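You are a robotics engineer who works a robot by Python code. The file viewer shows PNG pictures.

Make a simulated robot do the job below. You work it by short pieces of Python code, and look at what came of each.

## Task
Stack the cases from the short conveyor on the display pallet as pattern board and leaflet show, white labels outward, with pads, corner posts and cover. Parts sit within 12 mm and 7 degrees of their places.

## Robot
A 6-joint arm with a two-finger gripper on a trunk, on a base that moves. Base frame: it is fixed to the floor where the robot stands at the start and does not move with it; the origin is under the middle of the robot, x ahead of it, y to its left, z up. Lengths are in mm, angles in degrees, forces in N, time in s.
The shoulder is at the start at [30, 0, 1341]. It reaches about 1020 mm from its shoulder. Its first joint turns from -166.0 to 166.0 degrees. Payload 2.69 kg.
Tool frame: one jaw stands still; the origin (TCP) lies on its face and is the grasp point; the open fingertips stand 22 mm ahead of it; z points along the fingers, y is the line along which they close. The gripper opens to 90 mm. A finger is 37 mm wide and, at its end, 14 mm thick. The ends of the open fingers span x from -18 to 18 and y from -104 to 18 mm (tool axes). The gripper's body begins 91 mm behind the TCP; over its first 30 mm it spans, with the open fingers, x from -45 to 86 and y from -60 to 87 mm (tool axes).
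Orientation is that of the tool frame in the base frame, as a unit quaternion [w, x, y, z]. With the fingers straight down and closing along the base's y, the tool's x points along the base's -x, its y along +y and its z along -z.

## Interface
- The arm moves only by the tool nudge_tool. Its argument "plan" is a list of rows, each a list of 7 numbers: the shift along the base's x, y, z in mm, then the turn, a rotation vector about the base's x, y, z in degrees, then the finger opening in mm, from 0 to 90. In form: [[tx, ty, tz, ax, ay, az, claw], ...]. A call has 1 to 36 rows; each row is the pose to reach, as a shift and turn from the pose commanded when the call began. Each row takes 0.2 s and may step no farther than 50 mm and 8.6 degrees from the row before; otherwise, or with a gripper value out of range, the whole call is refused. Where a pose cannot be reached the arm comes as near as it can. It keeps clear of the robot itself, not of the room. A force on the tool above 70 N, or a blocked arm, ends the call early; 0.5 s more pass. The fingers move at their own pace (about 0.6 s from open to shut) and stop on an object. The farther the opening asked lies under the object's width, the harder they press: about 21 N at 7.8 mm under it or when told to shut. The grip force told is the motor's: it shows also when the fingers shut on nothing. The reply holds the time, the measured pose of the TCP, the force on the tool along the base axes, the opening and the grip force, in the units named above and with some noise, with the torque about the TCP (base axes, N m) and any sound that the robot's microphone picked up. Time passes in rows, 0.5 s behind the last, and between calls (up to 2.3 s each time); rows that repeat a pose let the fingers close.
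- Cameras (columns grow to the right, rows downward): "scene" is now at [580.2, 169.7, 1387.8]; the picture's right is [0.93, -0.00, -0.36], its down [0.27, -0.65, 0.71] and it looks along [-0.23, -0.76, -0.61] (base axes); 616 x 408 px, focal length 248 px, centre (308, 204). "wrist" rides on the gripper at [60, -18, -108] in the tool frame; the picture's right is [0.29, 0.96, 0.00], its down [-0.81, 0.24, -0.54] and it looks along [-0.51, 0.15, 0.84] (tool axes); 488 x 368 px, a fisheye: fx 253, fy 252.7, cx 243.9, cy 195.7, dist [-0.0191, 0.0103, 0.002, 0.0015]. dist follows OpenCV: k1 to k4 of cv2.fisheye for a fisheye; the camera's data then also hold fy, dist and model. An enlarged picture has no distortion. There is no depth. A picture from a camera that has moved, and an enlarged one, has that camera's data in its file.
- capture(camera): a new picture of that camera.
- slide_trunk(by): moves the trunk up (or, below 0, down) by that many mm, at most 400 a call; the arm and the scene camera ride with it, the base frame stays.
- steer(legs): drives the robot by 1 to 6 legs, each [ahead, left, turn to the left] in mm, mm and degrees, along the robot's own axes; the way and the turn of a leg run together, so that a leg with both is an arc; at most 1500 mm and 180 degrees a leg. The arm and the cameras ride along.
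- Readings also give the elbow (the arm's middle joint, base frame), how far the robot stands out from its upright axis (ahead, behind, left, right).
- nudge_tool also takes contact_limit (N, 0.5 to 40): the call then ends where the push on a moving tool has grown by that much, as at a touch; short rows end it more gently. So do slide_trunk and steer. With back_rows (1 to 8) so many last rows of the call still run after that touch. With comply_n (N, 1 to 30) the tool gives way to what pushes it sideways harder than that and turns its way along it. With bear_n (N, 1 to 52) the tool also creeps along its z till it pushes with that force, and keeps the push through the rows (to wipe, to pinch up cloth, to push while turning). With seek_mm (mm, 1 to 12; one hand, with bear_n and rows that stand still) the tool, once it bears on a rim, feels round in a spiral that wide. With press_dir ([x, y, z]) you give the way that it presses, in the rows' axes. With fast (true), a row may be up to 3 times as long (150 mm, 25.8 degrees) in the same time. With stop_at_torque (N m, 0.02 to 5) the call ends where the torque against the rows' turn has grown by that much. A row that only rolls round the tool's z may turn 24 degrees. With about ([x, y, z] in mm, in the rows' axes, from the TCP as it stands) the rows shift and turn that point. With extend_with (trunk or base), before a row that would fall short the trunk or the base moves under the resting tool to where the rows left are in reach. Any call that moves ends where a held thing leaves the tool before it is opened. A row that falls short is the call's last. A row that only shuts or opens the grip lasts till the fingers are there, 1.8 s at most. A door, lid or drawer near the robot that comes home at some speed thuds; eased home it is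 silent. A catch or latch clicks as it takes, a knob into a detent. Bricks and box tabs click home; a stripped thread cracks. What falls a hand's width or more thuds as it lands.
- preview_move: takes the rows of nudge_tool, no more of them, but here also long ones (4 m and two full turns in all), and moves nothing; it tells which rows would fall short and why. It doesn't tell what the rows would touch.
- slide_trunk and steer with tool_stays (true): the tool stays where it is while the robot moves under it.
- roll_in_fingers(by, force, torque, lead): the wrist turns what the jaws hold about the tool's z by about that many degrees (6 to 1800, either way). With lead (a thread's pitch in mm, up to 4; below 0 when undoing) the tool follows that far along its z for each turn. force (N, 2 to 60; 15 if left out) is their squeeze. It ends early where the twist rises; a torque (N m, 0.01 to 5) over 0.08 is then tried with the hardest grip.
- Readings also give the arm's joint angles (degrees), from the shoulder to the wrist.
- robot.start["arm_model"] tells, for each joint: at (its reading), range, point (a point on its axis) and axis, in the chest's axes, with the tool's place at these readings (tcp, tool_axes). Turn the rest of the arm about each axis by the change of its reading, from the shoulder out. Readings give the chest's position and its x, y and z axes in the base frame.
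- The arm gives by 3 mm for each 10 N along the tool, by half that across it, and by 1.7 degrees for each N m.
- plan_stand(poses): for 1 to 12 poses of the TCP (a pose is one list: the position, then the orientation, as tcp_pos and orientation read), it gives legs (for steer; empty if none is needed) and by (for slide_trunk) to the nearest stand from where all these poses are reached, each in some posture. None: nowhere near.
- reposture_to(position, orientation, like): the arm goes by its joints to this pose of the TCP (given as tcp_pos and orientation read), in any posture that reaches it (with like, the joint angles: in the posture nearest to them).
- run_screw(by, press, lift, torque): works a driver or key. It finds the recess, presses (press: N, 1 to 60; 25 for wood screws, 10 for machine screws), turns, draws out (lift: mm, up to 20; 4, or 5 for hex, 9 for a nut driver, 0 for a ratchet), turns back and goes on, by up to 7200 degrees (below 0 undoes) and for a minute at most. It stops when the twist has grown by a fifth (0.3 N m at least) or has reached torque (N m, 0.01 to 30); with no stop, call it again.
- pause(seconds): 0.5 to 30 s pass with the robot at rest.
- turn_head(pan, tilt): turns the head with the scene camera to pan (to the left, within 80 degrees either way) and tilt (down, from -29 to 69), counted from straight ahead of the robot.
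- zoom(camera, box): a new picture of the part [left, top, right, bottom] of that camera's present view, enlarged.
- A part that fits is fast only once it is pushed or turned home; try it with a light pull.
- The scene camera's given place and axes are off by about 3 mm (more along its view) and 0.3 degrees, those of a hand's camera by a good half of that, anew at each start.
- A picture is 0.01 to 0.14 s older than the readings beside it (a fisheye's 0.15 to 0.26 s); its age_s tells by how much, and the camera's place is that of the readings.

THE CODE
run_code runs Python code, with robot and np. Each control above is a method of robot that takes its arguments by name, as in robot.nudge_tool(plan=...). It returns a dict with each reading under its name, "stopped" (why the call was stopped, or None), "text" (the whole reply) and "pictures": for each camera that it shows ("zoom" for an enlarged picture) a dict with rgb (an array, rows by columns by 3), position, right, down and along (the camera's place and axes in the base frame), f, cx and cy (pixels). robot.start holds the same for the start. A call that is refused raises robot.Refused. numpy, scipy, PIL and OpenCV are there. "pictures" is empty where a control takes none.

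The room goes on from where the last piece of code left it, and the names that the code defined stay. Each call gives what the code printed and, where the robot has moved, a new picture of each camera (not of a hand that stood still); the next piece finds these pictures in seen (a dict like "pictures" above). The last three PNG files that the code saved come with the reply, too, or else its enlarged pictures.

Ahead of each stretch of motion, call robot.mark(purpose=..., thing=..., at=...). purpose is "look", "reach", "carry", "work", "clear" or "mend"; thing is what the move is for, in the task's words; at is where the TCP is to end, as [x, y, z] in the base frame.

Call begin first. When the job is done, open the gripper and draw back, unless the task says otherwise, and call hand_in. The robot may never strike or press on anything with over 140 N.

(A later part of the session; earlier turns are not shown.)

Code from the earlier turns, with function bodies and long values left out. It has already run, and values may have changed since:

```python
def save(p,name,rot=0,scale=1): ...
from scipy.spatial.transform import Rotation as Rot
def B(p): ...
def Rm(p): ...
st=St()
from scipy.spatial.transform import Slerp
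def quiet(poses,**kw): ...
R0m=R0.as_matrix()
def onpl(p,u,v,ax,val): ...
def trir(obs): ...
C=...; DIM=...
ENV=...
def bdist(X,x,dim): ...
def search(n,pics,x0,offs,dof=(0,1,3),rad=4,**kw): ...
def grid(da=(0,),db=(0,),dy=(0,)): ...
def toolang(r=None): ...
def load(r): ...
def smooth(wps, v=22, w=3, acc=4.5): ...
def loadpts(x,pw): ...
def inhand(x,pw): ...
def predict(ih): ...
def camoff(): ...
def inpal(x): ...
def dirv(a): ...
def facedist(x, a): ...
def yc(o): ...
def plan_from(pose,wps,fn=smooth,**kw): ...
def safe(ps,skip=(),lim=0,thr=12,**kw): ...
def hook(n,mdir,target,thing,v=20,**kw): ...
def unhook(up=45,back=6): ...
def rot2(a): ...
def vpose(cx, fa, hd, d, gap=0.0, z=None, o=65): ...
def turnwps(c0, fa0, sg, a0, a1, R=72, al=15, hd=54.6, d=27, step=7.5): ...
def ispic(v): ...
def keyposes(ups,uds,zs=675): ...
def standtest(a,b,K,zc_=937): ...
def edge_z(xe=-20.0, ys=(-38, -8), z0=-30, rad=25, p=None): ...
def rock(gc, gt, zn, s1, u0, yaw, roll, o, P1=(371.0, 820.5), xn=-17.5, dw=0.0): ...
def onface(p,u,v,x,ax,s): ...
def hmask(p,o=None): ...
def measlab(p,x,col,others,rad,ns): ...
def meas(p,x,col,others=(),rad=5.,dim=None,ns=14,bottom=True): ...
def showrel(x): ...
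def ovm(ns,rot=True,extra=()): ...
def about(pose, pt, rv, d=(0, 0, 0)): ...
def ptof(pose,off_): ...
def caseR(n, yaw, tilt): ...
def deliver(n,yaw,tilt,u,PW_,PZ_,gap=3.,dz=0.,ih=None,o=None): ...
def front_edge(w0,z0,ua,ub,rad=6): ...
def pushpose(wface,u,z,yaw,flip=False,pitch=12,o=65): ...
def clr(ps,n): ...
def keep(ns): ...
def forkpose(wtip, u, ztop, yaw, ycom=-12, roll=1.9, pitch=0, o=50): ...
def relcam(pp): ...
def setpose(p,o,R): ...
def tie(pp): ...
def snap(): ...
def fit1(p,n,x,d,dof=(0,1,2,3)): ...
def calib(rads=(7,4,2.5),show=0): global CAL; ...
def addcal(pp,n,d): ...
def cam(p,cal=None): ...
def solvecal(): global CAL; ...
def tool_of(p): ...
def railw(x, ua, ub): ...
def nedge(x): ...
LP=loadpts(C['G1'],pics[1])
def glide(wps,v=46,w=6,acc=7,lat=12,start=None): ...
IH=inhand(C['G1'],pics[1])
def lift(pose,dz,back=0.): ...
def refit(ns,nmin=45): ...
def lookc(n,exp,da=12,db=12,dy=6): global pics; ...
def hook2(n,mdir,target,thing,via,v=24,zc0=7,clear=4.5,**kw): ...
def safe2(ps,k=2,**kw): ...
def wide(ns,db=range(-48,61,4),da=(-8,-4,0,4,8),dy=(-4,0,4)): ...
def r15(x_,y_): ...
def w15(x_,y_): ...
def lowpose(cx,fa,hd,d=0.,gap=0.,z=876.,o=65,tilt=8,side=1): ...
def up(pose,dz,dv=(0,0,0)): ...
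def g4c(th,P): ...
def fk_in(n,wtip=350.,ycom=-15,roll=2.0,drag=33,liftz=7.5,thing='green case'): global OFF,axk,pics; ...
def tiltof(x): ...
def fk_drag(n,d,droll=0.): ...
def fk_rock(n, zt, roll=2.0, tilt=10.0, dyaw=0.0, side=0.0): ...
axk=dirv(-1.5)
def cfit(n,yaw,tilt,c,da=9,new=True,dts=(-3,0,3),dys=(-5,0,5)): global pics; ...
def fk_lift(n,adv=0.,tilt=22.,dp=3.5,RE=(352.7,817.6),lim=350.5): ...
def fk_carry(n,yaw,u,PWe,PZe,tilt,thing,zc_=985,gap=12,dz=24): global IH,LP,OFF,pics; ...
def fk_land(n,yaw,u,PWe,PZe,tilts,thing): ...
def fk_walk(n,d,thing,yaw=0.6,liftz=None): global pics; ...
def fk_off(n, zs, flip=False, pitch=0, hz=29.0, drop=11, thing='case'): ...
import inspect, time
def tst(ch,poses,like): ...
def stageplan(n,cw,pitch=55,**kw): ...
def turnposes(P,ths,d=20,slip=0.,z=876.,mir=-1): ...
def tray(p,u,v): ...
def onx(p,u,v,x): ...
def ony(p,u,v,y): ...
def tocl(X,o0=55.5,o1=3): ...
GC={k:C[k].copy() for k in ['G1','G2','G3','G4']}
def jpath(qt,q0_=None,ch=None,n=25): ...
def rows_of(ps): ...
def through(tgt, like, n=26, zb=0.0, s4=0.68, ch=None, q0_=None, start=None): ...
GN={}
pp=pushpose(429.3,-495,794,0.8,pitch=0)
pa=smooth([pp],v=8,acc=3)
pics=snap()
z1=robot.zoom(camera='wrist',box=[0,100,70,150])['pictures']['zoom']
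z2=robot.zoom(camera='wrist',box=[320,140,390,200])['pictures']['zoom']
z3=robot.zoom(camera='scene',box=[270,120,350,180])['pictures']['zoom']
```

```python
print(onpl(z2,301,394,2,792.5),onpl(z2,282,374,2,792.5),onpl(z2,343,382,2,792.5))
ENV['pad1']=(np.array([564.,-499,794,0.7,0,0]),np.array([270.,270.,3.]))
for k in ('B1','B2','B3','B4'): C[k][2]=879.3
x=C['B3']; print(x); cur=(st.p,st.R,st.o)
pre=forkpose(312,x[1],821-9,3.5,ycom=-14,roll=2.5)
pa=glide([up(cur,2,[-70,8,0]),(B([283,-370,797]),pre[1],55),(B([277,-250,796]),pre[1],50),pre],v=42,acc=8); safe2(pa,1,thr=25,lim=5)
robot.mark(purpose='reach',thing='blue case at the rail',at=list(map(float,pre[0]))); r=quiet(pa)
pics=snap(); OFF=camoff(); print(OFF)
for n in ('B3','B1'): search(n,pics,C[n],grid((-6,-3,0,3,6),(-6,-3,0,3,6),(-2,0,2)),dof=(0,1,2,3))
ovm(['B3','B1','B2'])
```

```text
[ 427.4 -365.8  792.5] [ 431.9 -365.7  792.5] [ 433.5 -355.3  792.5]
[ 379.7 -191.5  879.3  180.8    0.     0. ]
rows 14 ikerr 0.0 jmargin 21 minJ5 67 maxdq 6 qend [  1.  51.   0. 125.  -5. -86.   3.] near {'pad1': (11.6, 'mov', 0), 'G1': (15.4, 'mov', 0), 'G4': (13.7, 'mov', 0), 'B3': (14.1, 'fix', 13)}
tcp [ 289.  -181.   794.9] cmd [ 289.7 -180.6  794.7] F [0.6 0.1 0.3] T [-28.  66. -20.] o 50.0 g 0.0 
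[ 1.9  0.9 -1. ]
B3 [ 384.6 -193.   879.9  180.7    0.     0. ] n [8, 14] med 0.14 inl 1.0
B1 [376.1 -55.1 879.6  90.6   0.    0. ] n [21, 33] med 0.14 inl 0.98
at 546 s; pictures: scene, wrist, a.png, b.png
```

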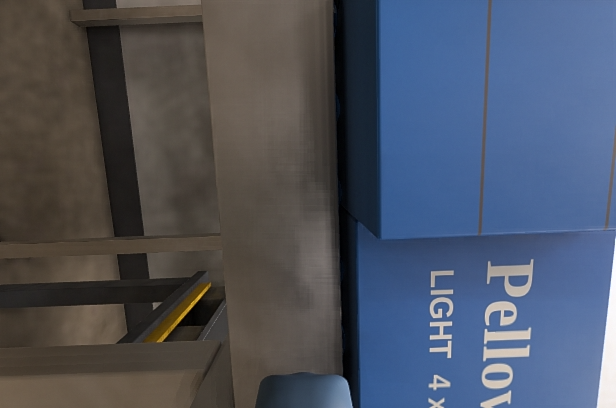

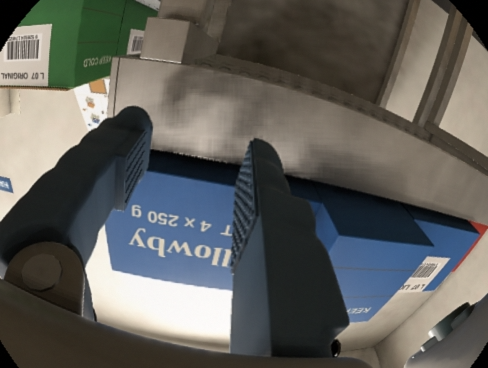

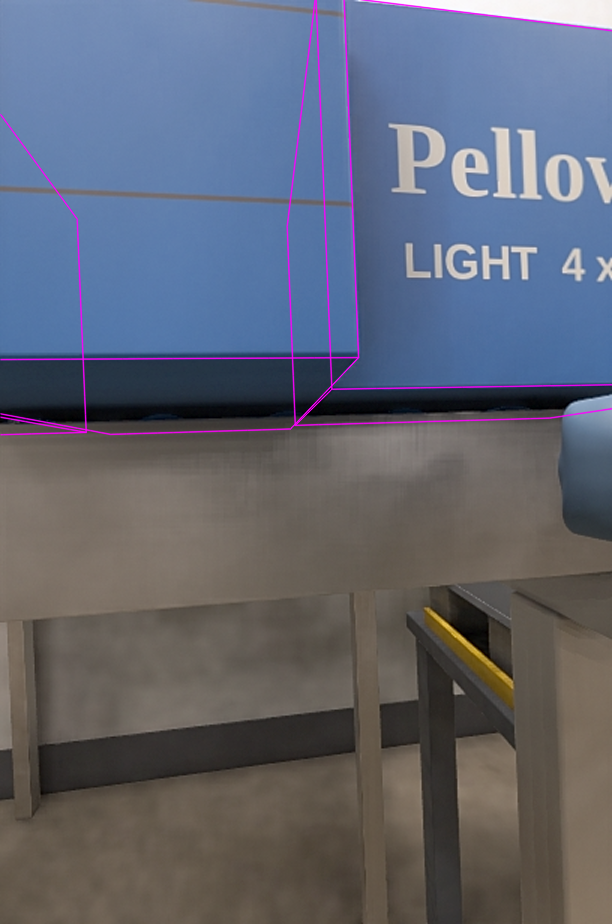

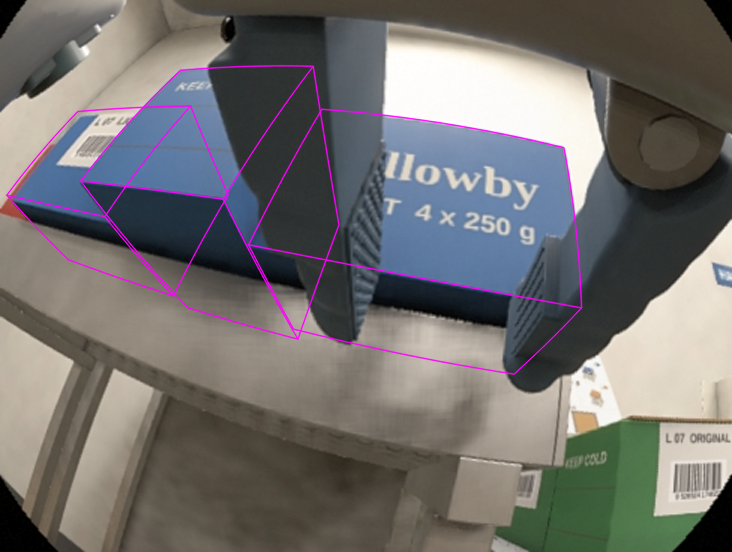

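```python
print(railw(C['B3'],-260,-120))
x=fk_in('B3',wtip=350.3,ycom=4,roll=4,drag=18,liftz=6.5,thing='blue case')
ovm(['B3','B1'])
```

```text
(358.84385818021923, 12)
tcp [ 327.  -199.1  796.3] cmd [ 328.1 -199.6  796.7] F [ 0.2 -0.5 -0.7] T [ -8.   5. -20.] o 50.0 g 0.0 
tcp [ 310.1 -199.5  810. ] cmd [ 309.6 -199.8  810.2] F [ 2.   0.4 -6.6] T [-40. 158. -60.] o 50.0 g 0.2 
Fz -6.6 y 6 z 24 [3.9 0.5 3.7]
B3 [ 380.3 -194.1  882.  -179.6   -2.9    0.1] n [13, 12] med 0.05 inl 0.97
  near edge at mov [-21.   10.2] at fix [-16.8  14. ] centre [-72.8   6.7  70.8] camoff [0.4 0.9 0.7]
at 550 s; pictures: scene, wrist, a.png, b.png
```

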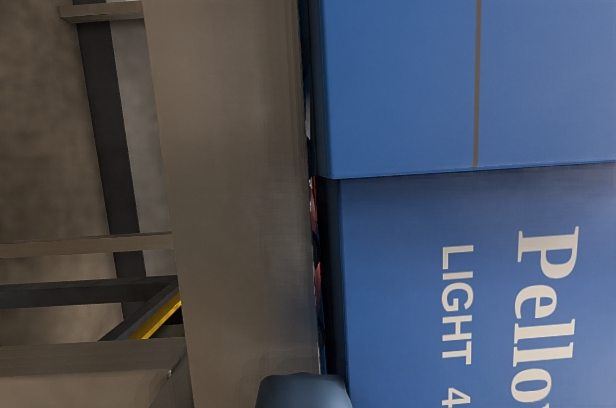

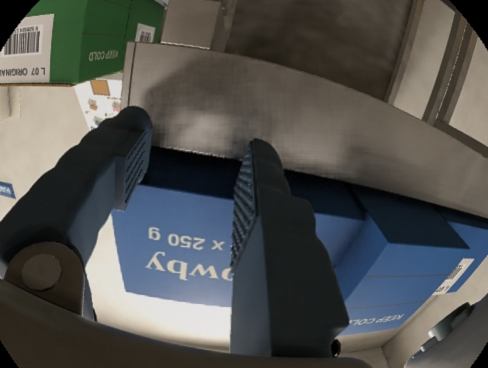

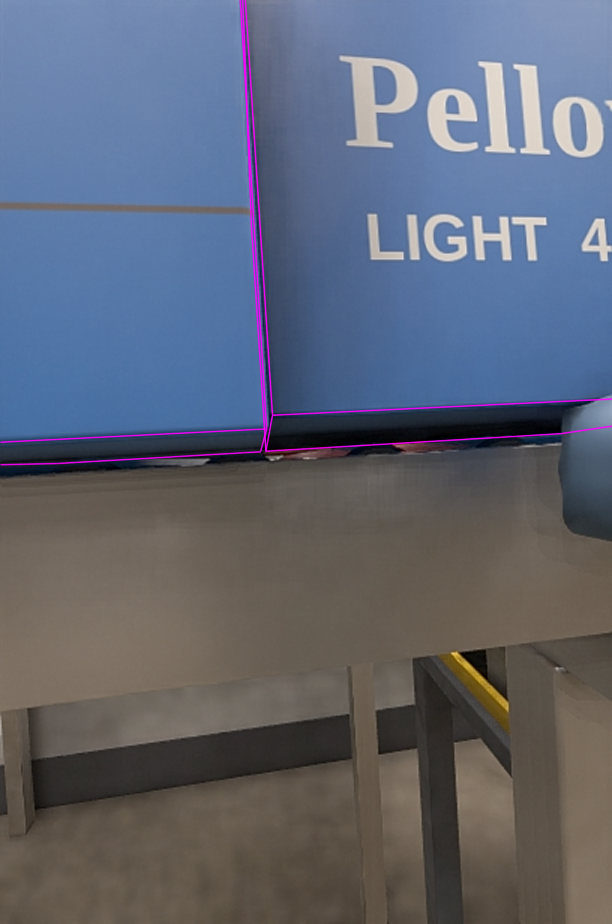

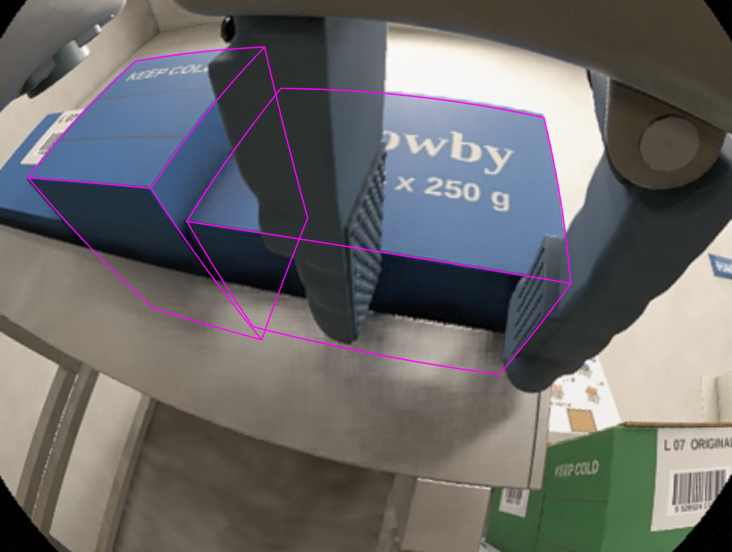

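```python
def fk_bite(n,wtip=350.5,ycom=-13,roll=2.3,drag=24,liftz=6.5,thing='case',zb=821.3,lower=None):
    # set the edge down, slide the fork in again under the overhang, lift and draw
    global OFF,pics,axk
    x=C[n].copy(); tl=tiltof(x); x[0]+=58*np.sin(np.radians(tl)); x[2]=zb+58.25; x[4:]=0
    cur=(st.p,st.R,st.o); y0=(x[3]+45)%90-45; axk=dirv(y0); u_=x[1]+(wtip+30-x[0])*np.tan(np.radians(y0))
    p1=forkpose(wtip,u_,zb-4.5,y0+2.8,ycom=ycom,roll=roll); p2=up(p1,4.5+liftz,-axk*.5); p3=up(p2,0,-axk*drag)
    dz=(p1[0]-cur[0])[2]; w0=up(cur,dz*.85)
    pa=smooth([w0,p1],v=9,acc=4); pb=plan_from(pa[-1],[p2],v=7,acc=5); pc=plan_from(pb[-1],[p3],v=8,acc=3)
    robot.mark(purpose='carry',thing=thing,at=list(map(float,p3[0]))); r=quiet(pa+pb+[pb[-1]]+pc); print(load(r),toolang())
    Rc=caseR(n,x[3],-3); x0=np.r_[x[:3]-axk*(drag*.75-3)+[0,0,3],Rot.from_matrix(Rc).as_euler('ZYX',degrees=True)]
    pics=snap(); x=search(n,pics,x0,grid(range(-9,10,3),(-3,0,3),(-6,-3,0,3,6)),dof=(0,1,2,3,4,5)); showrel(x); print('bottom centre w',round(x[0]+58*np.sin(np.radians(tiltof(x))),1)); return x
print(OFF, camoff()); OFF=np.array([1.2,0.9,-0.5])
x=fk_bite('B3',wtip=351,drag=26,thing='blue case'); ovm(['B3','B1'])
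```

```text
[ 1.9  0.9 -1. ] [0.4 0.9 0.7]
tcp [ 301.8 -182.5  810.8] cmd [ 301.6 -183.5  810.5] F [ 1.9  1.1 -6. ] T [ 79. 139.  70.] o 50.0 g 0.0 
Fz -6.0 y -13 z 23 [3.5 0.3 2.3]
B3 [ 365.5 -193.7  882.2 -181.    -3.6    0.1] n [11, 6] med 0.03 inl 1.0
  near edge at mov [-20.1   3. ] at fix [-17.3   8.1] centre [-73.1 -10.9  64.4] camoff [1.7 0.4 0.6]
bottom centre w 361.8
at 554 s; pictures: scene, wrist, a.png, b.png
```

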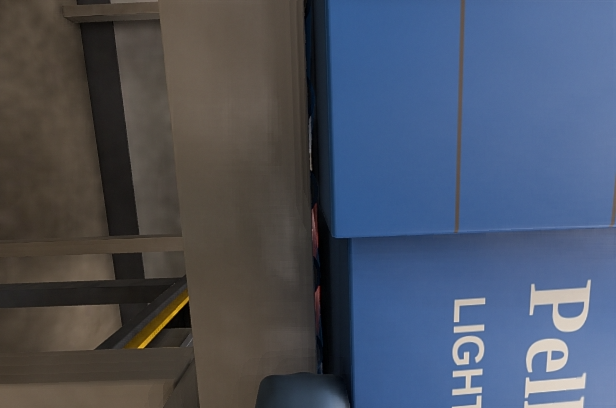

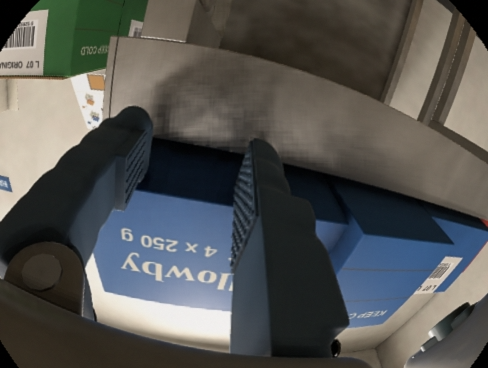

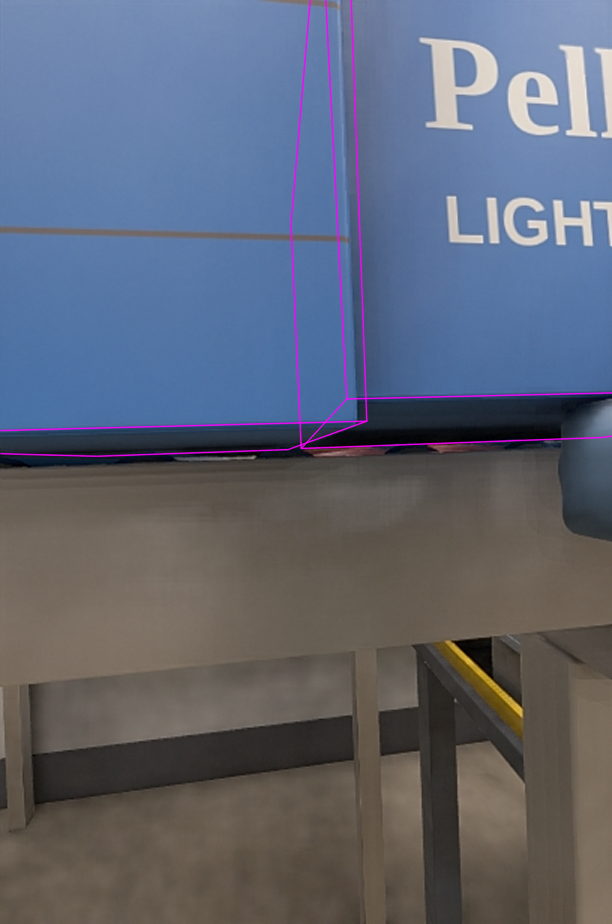

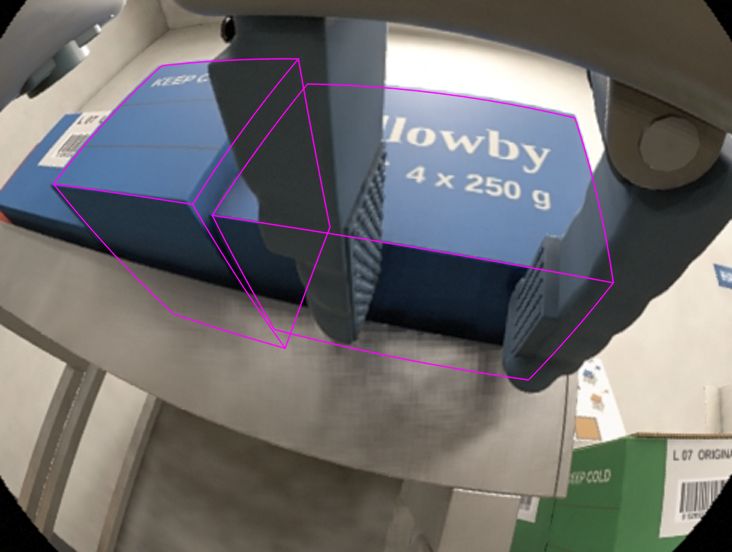

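```python
x=fk_drag('B3',9); print('bottom centre w',round(x[0]+58*np.sin(np.radians(tiltof(x))),1), 'tip',ptof((st.p,st.R,st.o),[0,7,24.5]))
```

```text
tcp [ 293.5 -183.2  809.5] cmd [ 292.6 -183.5  810.5] F [ 2.1  1.2 -6.1] T [104. 123. 100.] o 50.0 g 0.1 
Fz -6.1 y -17 z 20
B3 [ 359.8 -192.8  882.  -176.9   -3.     0.7] inliers 24 tilt -2.9
  near edge at mov [-20.1   9.6] at fix [-16.5  10.1] centre [-73.2 -10.3  67.2] camoff [1.  0.1 0.9]
bottom centre w 356.8 tip [ 316.7 -175.2  810.8]
at 555 s; pictures: scene, wrist
```

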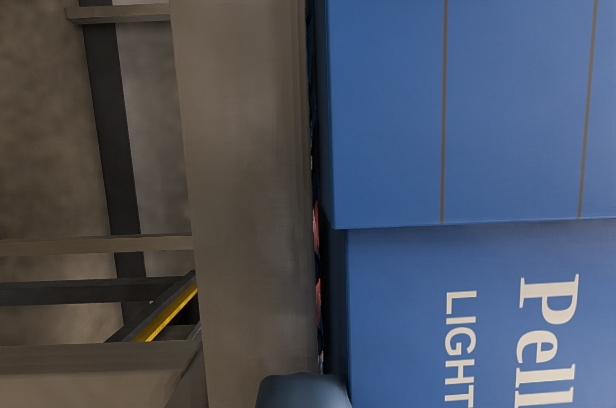

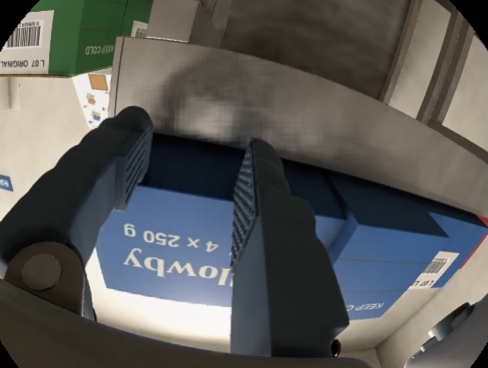

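```python
ovm(['B3']); print(edge_z(z0=10,xe=-16.5))
```

```text
[4.5, 9.0]
at 555 s; pictures: a.png, b.png
```

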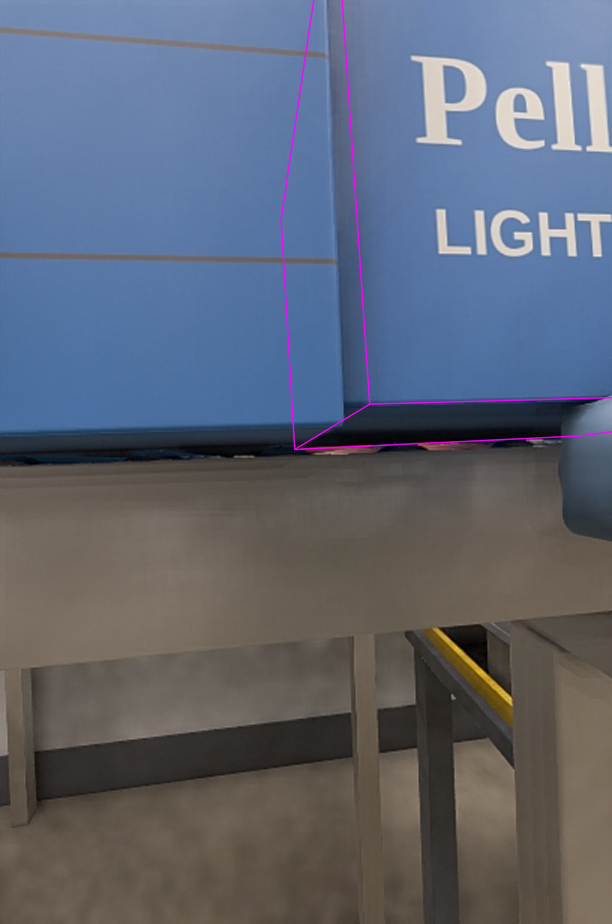

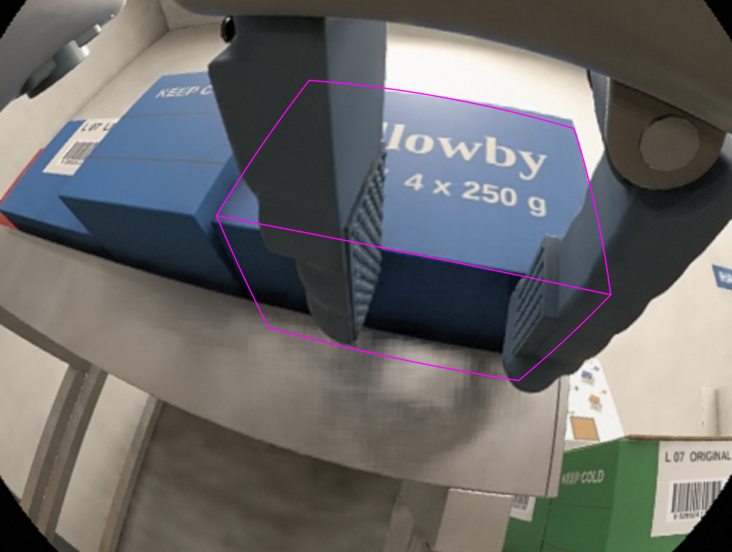

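```python
x0=np.r_[358.6,-193.5,882.1,Rot.from_matrix(caseR('B3',178.2,-3.4)).as_euler('ZYX',degrees=True)]
x=search('B3',pics,x0,grid((-2,0,2),(-2,0,2)),dof=(0,1,3)); showrel(x)
if abs((x[3]%360)-178.2)>2: C['B3']=x0; showrel(x0)
x=fk_rock('B3',-21,roll=2.0,tilt=10.,dyaw=-1.5); ovm(['B3','B1'])
```

```text
B3 [ 361.9 -193.6  882.1  178.8   -3.4    0. ] n [6, 5] med 0.06 inl 1.0
  near edge at mov [-20.1   7.8] at fix [-17.3  13.2] centre [-73.3 -11.2  69.3] camoff [1.  0.1 0.9]
adv 34.2 lead 354.0
Traceback (most recent call last):
  File "code251", line 4, in <module>
    x=fk_rock('B3',-21,roll=2.0,tilt=10.,dyaw=-1.5); ovm(['B3','B1'])
  File "code169", line 16, in fk_rock
    lead=max(ptof(w3,[15,7,24.5])[0],ptof(w3,[16,-57,21.2])[0]); print('adv',round(adv,1),'lead',round(lead,1)); assert lead<351.5
                                                                                                                        ^^^^^^^^^^
AssertionError
at 555 s; pictures: none, as the robot has not moved
```

```python
x=fk_rock('B3',-18.2,roll=2.0,tilt=10.,dyaw=-1.5); ovm(['B3','B1']); print(edge_z(z0=-18,xe=-17))
```

```text
adv 31.4 lead 351.2
tcp [ 325.3 -184.7  795.1] cmd [ 325.8 -183.8  797.1] F [-1.5  0.1 -3.2] T [  -7. -103.   10.] o 50.0 g 0.0 
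Fz -3.2 y 2 z -32 [ 2.  -4.5  1.4]
B3 [ 349.3 -195.8  873.2 -182.1    7.2   -2.8] inliers 23 tilt 7.3
  near edge at mov [-13.  -23.3] at fix [-14.2 -18.8] centre [-74.6 -10.3  31.9] camoff [2.6 0.7 0.6]
[-18.0, -16.5]
at 557 s; pictures: scene, wrist, a.png, b.png
```

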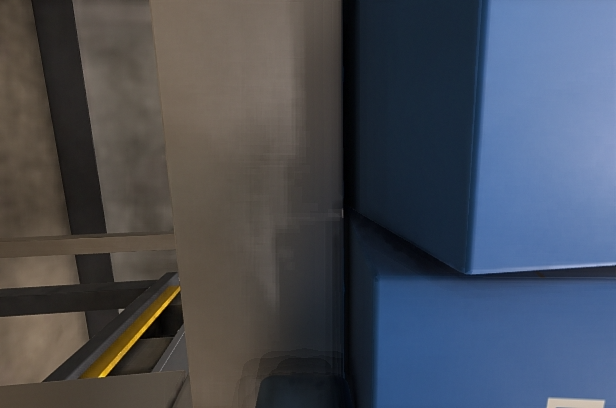

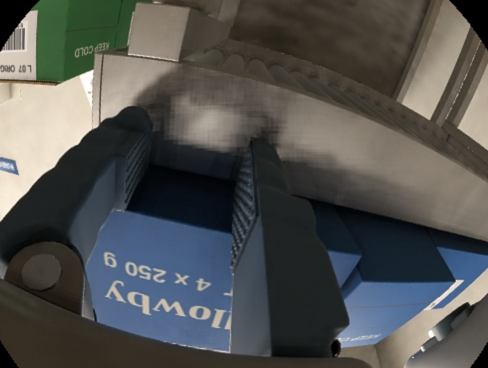

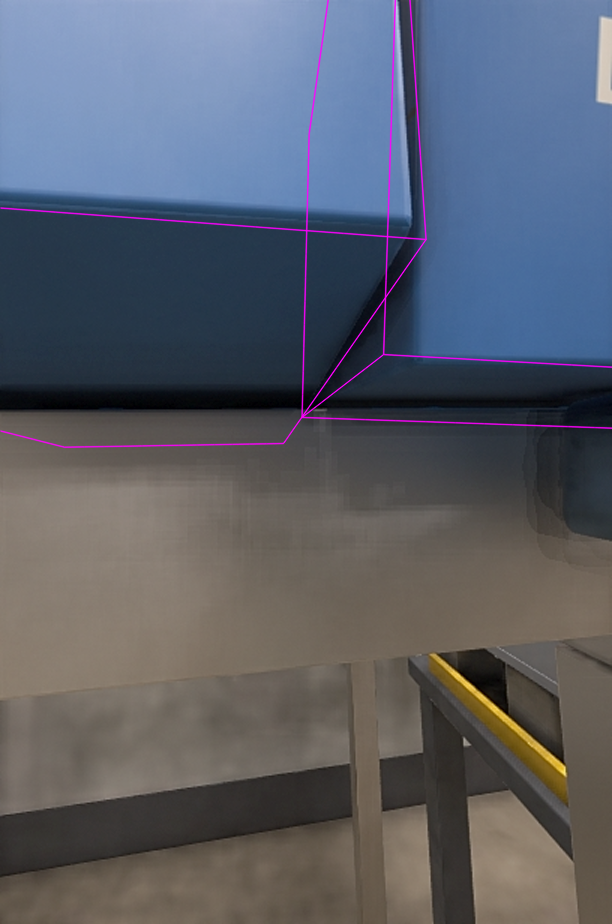

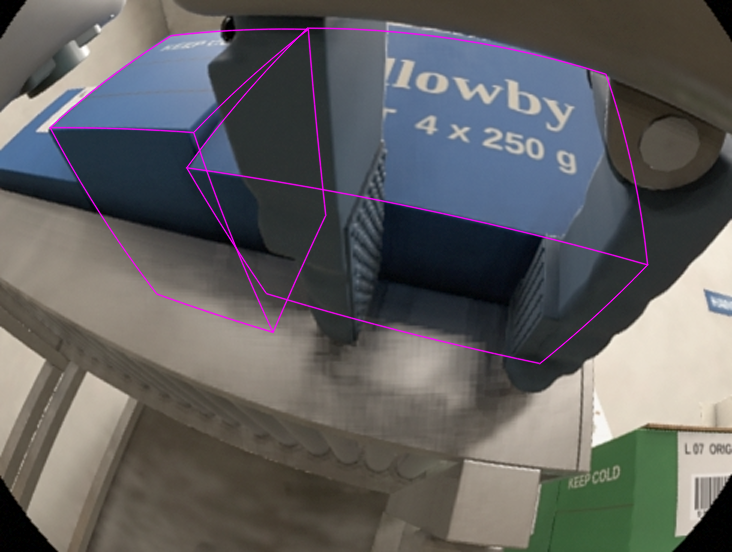

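```python
def setcase(n,ez,yaw,u,xe=-16.,tilt=None,piv=(367.5,821.)):
    T_,Rt_=tool_of(pics[1]); N=T_+Rt_@[xe,7,ez]; hd=facedist(np.r_[0,0,0,yaw],180)[0]
    if tilt is None:
        tilt=np.degrees(np.arctan2(piv[1]-N[2],piv[0]-N[0]))
        if tilt>13: tilt=np.degrees(np.arctan2(817.6-N[2],352.7-N[0]))
    y0=(yaw+45)%90-45; a=dirv(y0); g=np.radians(tilt); c=N+a*(hd*np.cos(g)-58.25*np.sin(g))+[0,0,hd*np.sin(g)+58.25*np.cos(g)]
    c=c+dirv(y0+90)*(u-c[1]); C[n]=np.r_[c,Rot.from_matrix(caseR(n,yaw,tilt)).as_euler('ZYX',degrees=True)]; print('N',N,'tilt',round(tilt,1),C[n]); showrel(C[n]); return C[n]
x=setcase('B3',-17,178.6,-194); ovm(['B3'])
```

```text
N [ 304.7 -178.6  811.2] tilt 8.8 [ 349.3 -194.   877.2  178.6    8.8    0. ]
  near edge at mov [-18.  -20.8] at fix [-16.  -16.9] centre [-78.6  -8.4  32.3] camoff [2.6 0.7 0.6]
at 557 s; pictures: a.png, b.png
```

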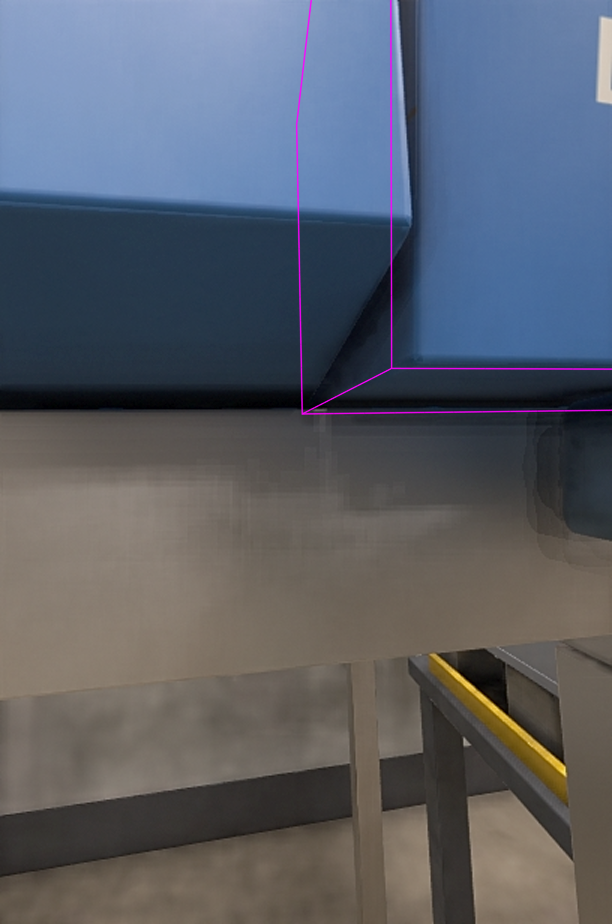

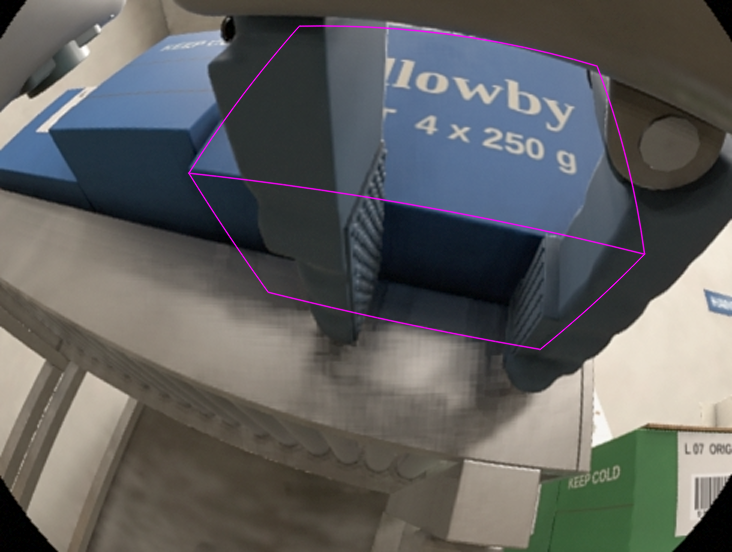

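```python
C['B3'][1]=-195.5
robot.mark(purpose='carry',thing='blue case',at=list(map(float,B([390,-430,810]))))
x=fk_lift('B3',adv=0,tilt=22.); ovm(['B3','B1']); print(edge_z(z0=-20,xe=-17))
```

```text
shift [ -6.4   0.  -15.5]
rows 13 ikerr 0.0 jmargin 2 minJ5 88 maxdq 3 qend [   0.   66.    0.  110.   -2. -113.    1.] near {}
tcp [ 311.6 -183.3  803.9] cmd [ 312.5 -183.8  806.5] F [ -0.   -0.4 -11.2] T [156. -18. -40.] o 50.4 g 0.0 
Fz -11.2 y -14 z -2 [  2.1 -26.4   1. ]
B3 [ 310.2 -202.2  871.8 -186.4   20.9   -8.7] inliers 21 tilt 21.6
  near edge at mov [ -5.  -35.5] at fix [ -9.2 -26.2] centre [-61.4 -17.4  30.4] camoff [ 3.  -0.2  3. ]
[-21.0, -18.5]
at 560 s; pictures: scene, wrist, a.png, b.png
```

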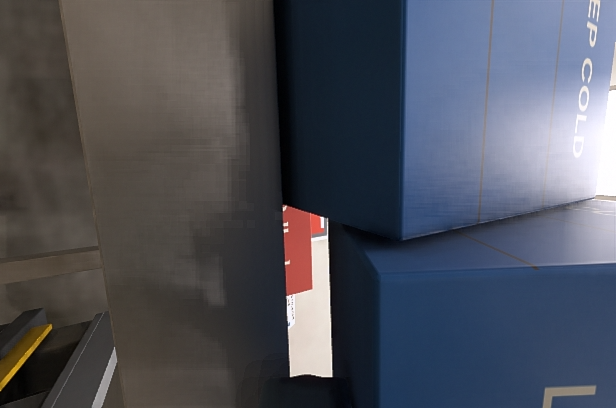

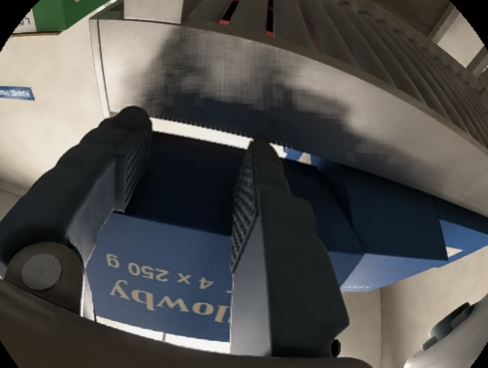

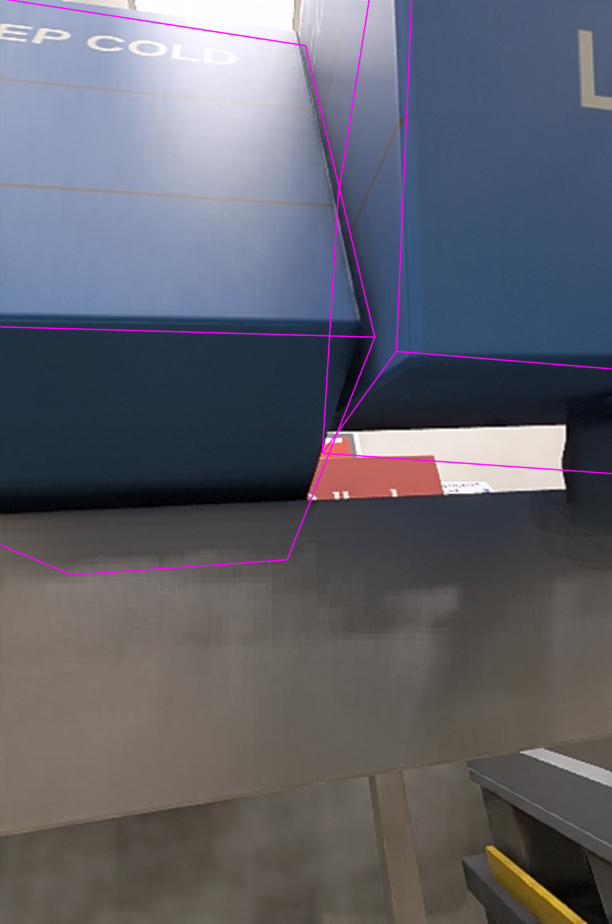

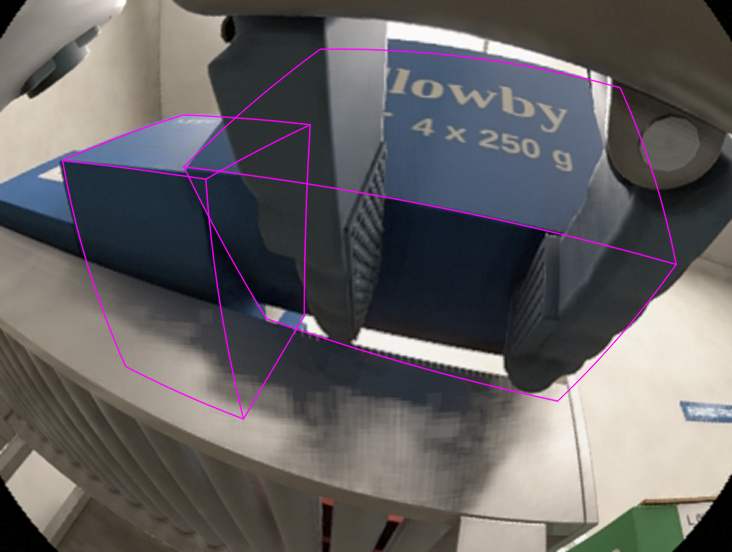

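```python
x0=setcase('B3',-18,178.6,-196,tilt=26).copy()
x=search('B3',pics,x0,grid((-2,0,2),(-2,0,2)),dof=(0,1,2,3,4,5)); showrel(x); print(tiltof(x)); ovm(['B3'])
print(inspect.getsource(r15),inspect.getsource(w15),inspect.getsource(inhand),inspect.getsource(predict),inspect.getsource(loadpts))
```

```text
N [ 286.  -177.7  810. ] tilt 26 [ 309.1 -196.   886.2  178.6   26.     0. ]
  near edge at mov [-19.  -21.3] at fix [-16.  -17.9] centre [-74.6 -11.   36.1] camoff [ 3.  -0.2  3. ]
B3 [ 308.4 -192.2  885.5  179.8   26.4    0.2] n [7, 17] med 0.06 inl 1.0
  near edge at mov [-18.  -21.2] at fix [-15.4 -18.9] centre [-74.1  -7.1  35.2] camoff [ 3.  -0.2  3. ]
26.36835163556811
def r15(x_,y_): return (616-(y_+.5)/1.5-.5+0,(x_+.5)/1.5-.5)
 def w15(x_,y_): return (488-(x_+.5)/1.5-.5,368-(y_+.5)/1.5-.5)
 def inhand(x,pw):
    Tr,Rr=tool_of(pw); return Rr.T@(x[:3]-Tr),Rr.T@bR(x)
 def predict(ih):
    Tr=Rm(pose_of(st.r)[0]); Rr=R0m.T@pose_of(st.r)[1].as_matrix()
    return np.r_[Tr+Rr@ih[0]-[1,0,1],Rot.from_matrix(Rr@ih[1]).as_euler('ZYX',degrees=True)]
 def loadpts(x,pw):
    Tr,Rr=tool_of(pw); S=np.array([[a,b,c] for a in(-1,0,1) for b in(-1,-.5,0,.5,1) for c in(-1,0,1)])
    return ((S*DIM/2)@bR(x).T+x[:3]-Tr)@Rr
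at 560 s; pictures: a.png, b.png
```

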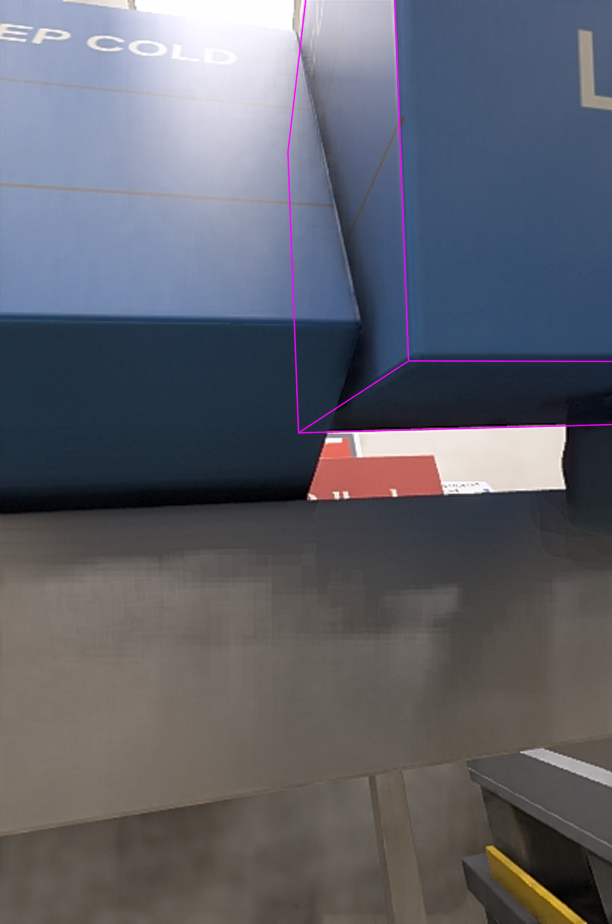

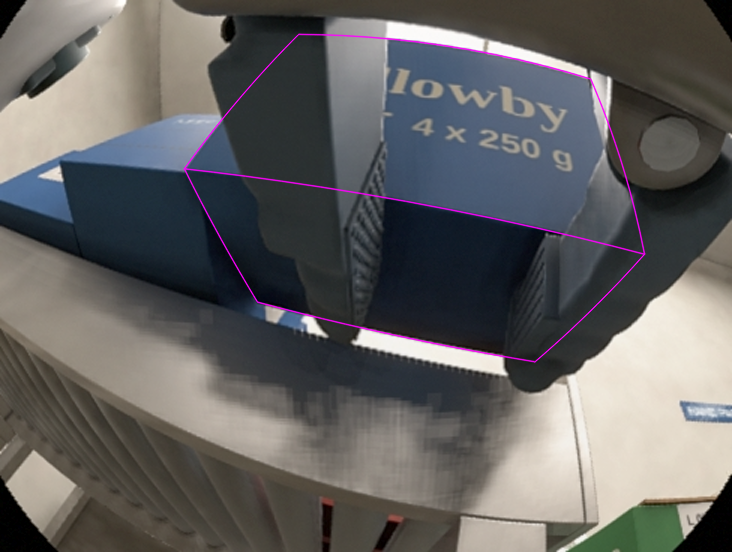

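```python
def carry2(n,yaw,u,PWe,PZe,tilt,thing,zc_=985,gap=12,dz=24,rl=3.,back=16,go=True,wc=288):
    global IH,LP,OFF,pics
    IH=inhand(C[n],pics[1]); LP=loadpts(C[n],pics[1]); OFF=np.array([2.5,1.,2.]); o=st.o
    d0=deliver(n,yaw,tilt,u,PWe,PZe,gap=gap,dz=dz); p0=Rm(st.p); pe=Rm(d0[0]); Rc_=Rot.from_rotvec(B([np.radians(rl),0,0]))*d0[1]; Rh=Slerp([0,1],Rot.concatenate([st.R,Rc_]))(.4)
    wp=[(B(p0+[-back,-4,42]),Rh,o)]
    if p0[1]>-120: wp.append((B([wc,p0[1]-60,min(zc_,p0[2]+115)]),Rc_,o))
    if p0[1]>60: wp.append((B([wc,-40,zc_]),Rc_,o))
    wp+=[(B([wc+4,-280,zc_]),Rc_,o),(B([min(330,pe[0]-30),pe[1]+30,max(zc_-35,pe[2]+22)]),Rc_,o)]
    pa=glide(wp+[d0],v=46,acc=8,lat=15); assert len(pa)<=36; print(pe)
    safe2(pa,1,skip=(n,),extra=LP,thr=15,lim=2)
    if not go: return pa
    robot.mark(purpose='carry',thing=thing,at=list(map(float,pa[-1][0]))); r=quiet(pa); print(load(r),toolang())
    pics=snap(); x=search(n,pics,predict(IH),grid(range(-9,10,3),(-3,0,3),(-3,0,3)),dof=(0,1,2,3,4,5)); showrel(x); IH=inhand(x,pics[1]); OFF=camoff(); return x
LC=np.array([570.3,-497.8])   # centre of the green layer
def place(a,b): return LC+rot2(0.6)@np.array([a,b])
print(place(84.7,57.3),place(57.3,-84.7),place(-57.3,84.7),place(-84.7,-57.3))
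pa=carry2('B3',180.6,-442,429,795.5,22,'blue case',zc_=875,go=False)
```

```text
[ 654.4 -439.6] [ 628.5 -581.9] [ 512.1 -413.7] [ 486.2 -556. ]
[ 391.3 -432.1  788.4]
rows 15 ikerr 0.0 jmargin 2 minJ5 92 maxdq 6 qend [ 26.  72.   0.  85. -27. -92.  13.] near {'pad1': (14.0, 'fix', 14), 'G1': (9.9, 'mov', 14), 'B1': (-1.2, 'load', 0)}
Traceback (most recent call last):
  File "code256", line 17, in <module>
    pa=carry2('B3',180.6,-442,429,795.5,22,'blue case',zc_=875,go=False)
  File "code256", line 10, in carry2
    safe2(pa,1,skip=(n,),extra=LP,thr=15,lim=2)
    ~~~~~^^^^^^^^^^^^^^^^^^^^^^^^^^^^^^^^^^^^^^
  File "code153", line 4, in safe2
    return safe(ps[k:],ch=CH,q=q,**kw)
  File "code81", line 21, in safe
    if c['err']>1 or c['jm']<1.5 or c['j5']<10 or c['dq']>25 or bad: raise RuntimeError('path check failed')
                                                                     ^^^^^^^^^^^^^^^^^^^^^^^^^^^^^^^^^^^^^^^
RuntimeError: path check failed
at 560 s; pictures: none, as the robot has not moved
```

```python
def lclr(ps,n,LP_):
    x,dim=(C[n],DIM) if n in C else ENV[n]
    return [round(float(bdist((R.apply(LP_)+p)@R0m-OFF,x,dim).min()),1) for p,R,o in ps]
C['B1'][1]+=4
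pa=carry2('B3',180.6,-441,429,795.5,22,'blue case',zc_=875,go=False); print(lclr(pa,'B1',LP),lclr(pa,'stopA',LP))
x=carry2('B3',180.6,-441,429,795.5,22,'blue case',zc_=875); C['B1'][1]-=3; ovm(['B3','G1'],extra=[ENV['pad1']])
```

```text
[ 391.3 -431.1  788.4]
rows 15 ikerr 0.0 jmargin 2 minJ5 92 maxdq 6 qend [ 26.  72.   0.  85. -27. -92.  12.] near {'pad1': (14.0, 'fix', 14), 'G1': (9.9, 'mov', 14), 'B1': (2.8, 'load', 0)}
[4.2, 3.8, 5.4, 12.5, 30.3, 57.0, 91.6, 133.0, 173.1, 203.5, 222.9, 236.3, 245.4, 250.4, 252.7, 253.3] [17.5, 22.3, 35.1, 48.5, 59.4, 64.4, 69.2, 67.1, 58.0, 50.8, 54.6, 60.0, 67.1, 71.5, 73.4, 74.0]
[ 391.3 -431.1  788.4]
rows 15 ikerr 0.0 jmargin 2 minJ5 92 maxdq 6 qend [ 26.  72.   0.  85. -27. -92.  12.] near {'pad1': (14.0, 'fix', 14), 'G1': (9.9, 'mov', 14), 'B1': (2.8, 'load', 0)}
tcp [ 391.5 -432.6  786.4] cmd [ 391.3 -431.1  788.4] F [  0.9  -0.8 -10.6] T [94. 34. 20.] o 50.4 g 0.7 
Fz -10.6 y -9 z 3 [  2.8 -21.8   1.6]
B3 [ 393.5 -441.7  867.6 -180.    21.5   -0.5] n [36, 13] med 0.1 inl 1.0
  near edge at mov [-18.7 -22.5] at fix [-16.1 -19.5] centre [-74.6  -7.9  34.7] camoff [2.6 0.7 2.8]
at 564 s; pictures: scene, wrist, a.png, b.png
```

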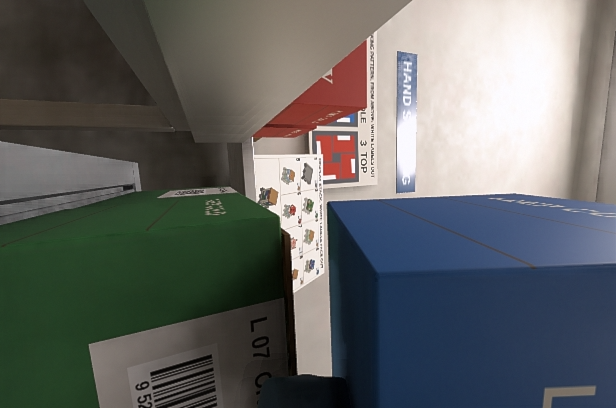

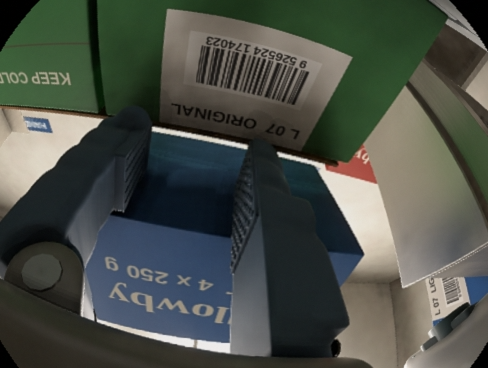

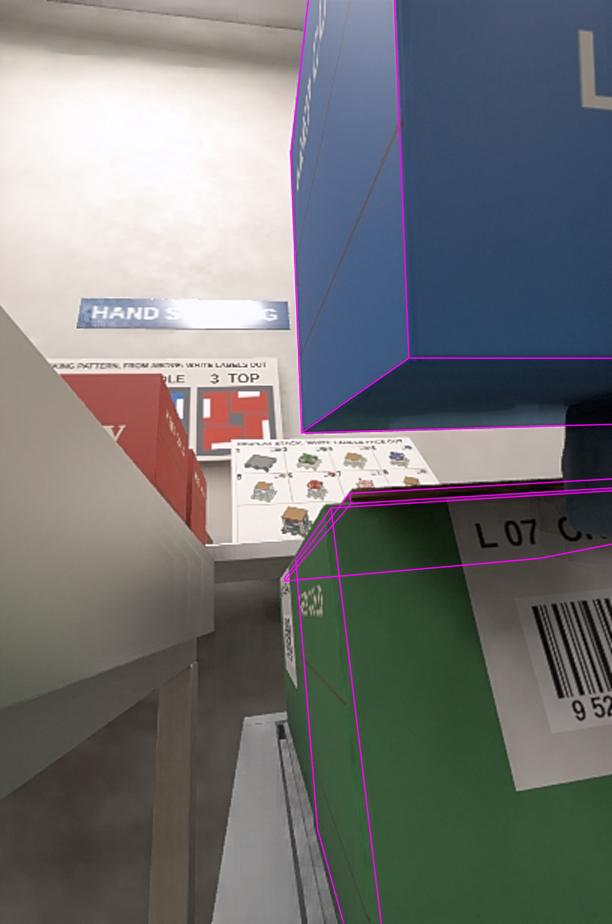

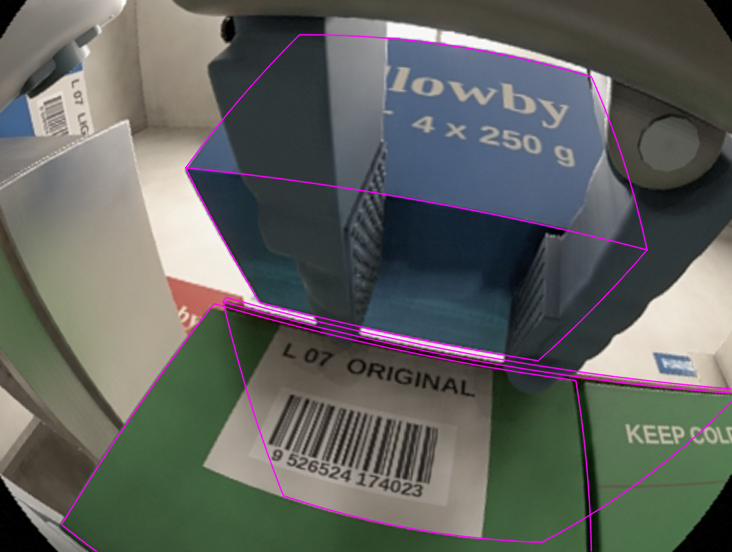

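```python
TC=[(21,4,6),(17,3,-.5),(12,3,-2),(6,3,-2),(0,3,-2)]
x=fk_land('B3',180.6,-441,428.5,795.5,TC,'blue case'); ovm(['B3','G1'],extra=[ENV['pad1']])
```

```text
rows 14 ikerr 0.0 jmargin 24 minJ5 68 maxdq 3 qend [ 26.  62.   0.  92. -32. -68.  16.] near {'pad1': (0.7, 'mov', 13), 'G1': (1.6, 'mov', 4)}
tcp [ 401.2 -431.4  780.5] cmd [ 403.6 -431.4  780.1] F [-4.9  1.1 -2. ] T [ 20. -61. -10.] o 50.3 g 0.1 
Fz -2.0 y -10 z -30 [ 3.3 -0.4  2.2]
B3 [ 426.  -441.9  855.4 -179.2    0.9   -0.2] inliers 43 tilt 0.9
  near edge at mov [-18.5 -30.2] at fix [-16.2 -27.4] centre [-75.4  -7.9  26. ] camoff [ 3.6  1.1 -0. ]
at 567 s; pictures: scene, wrist, a.png, b.png
```

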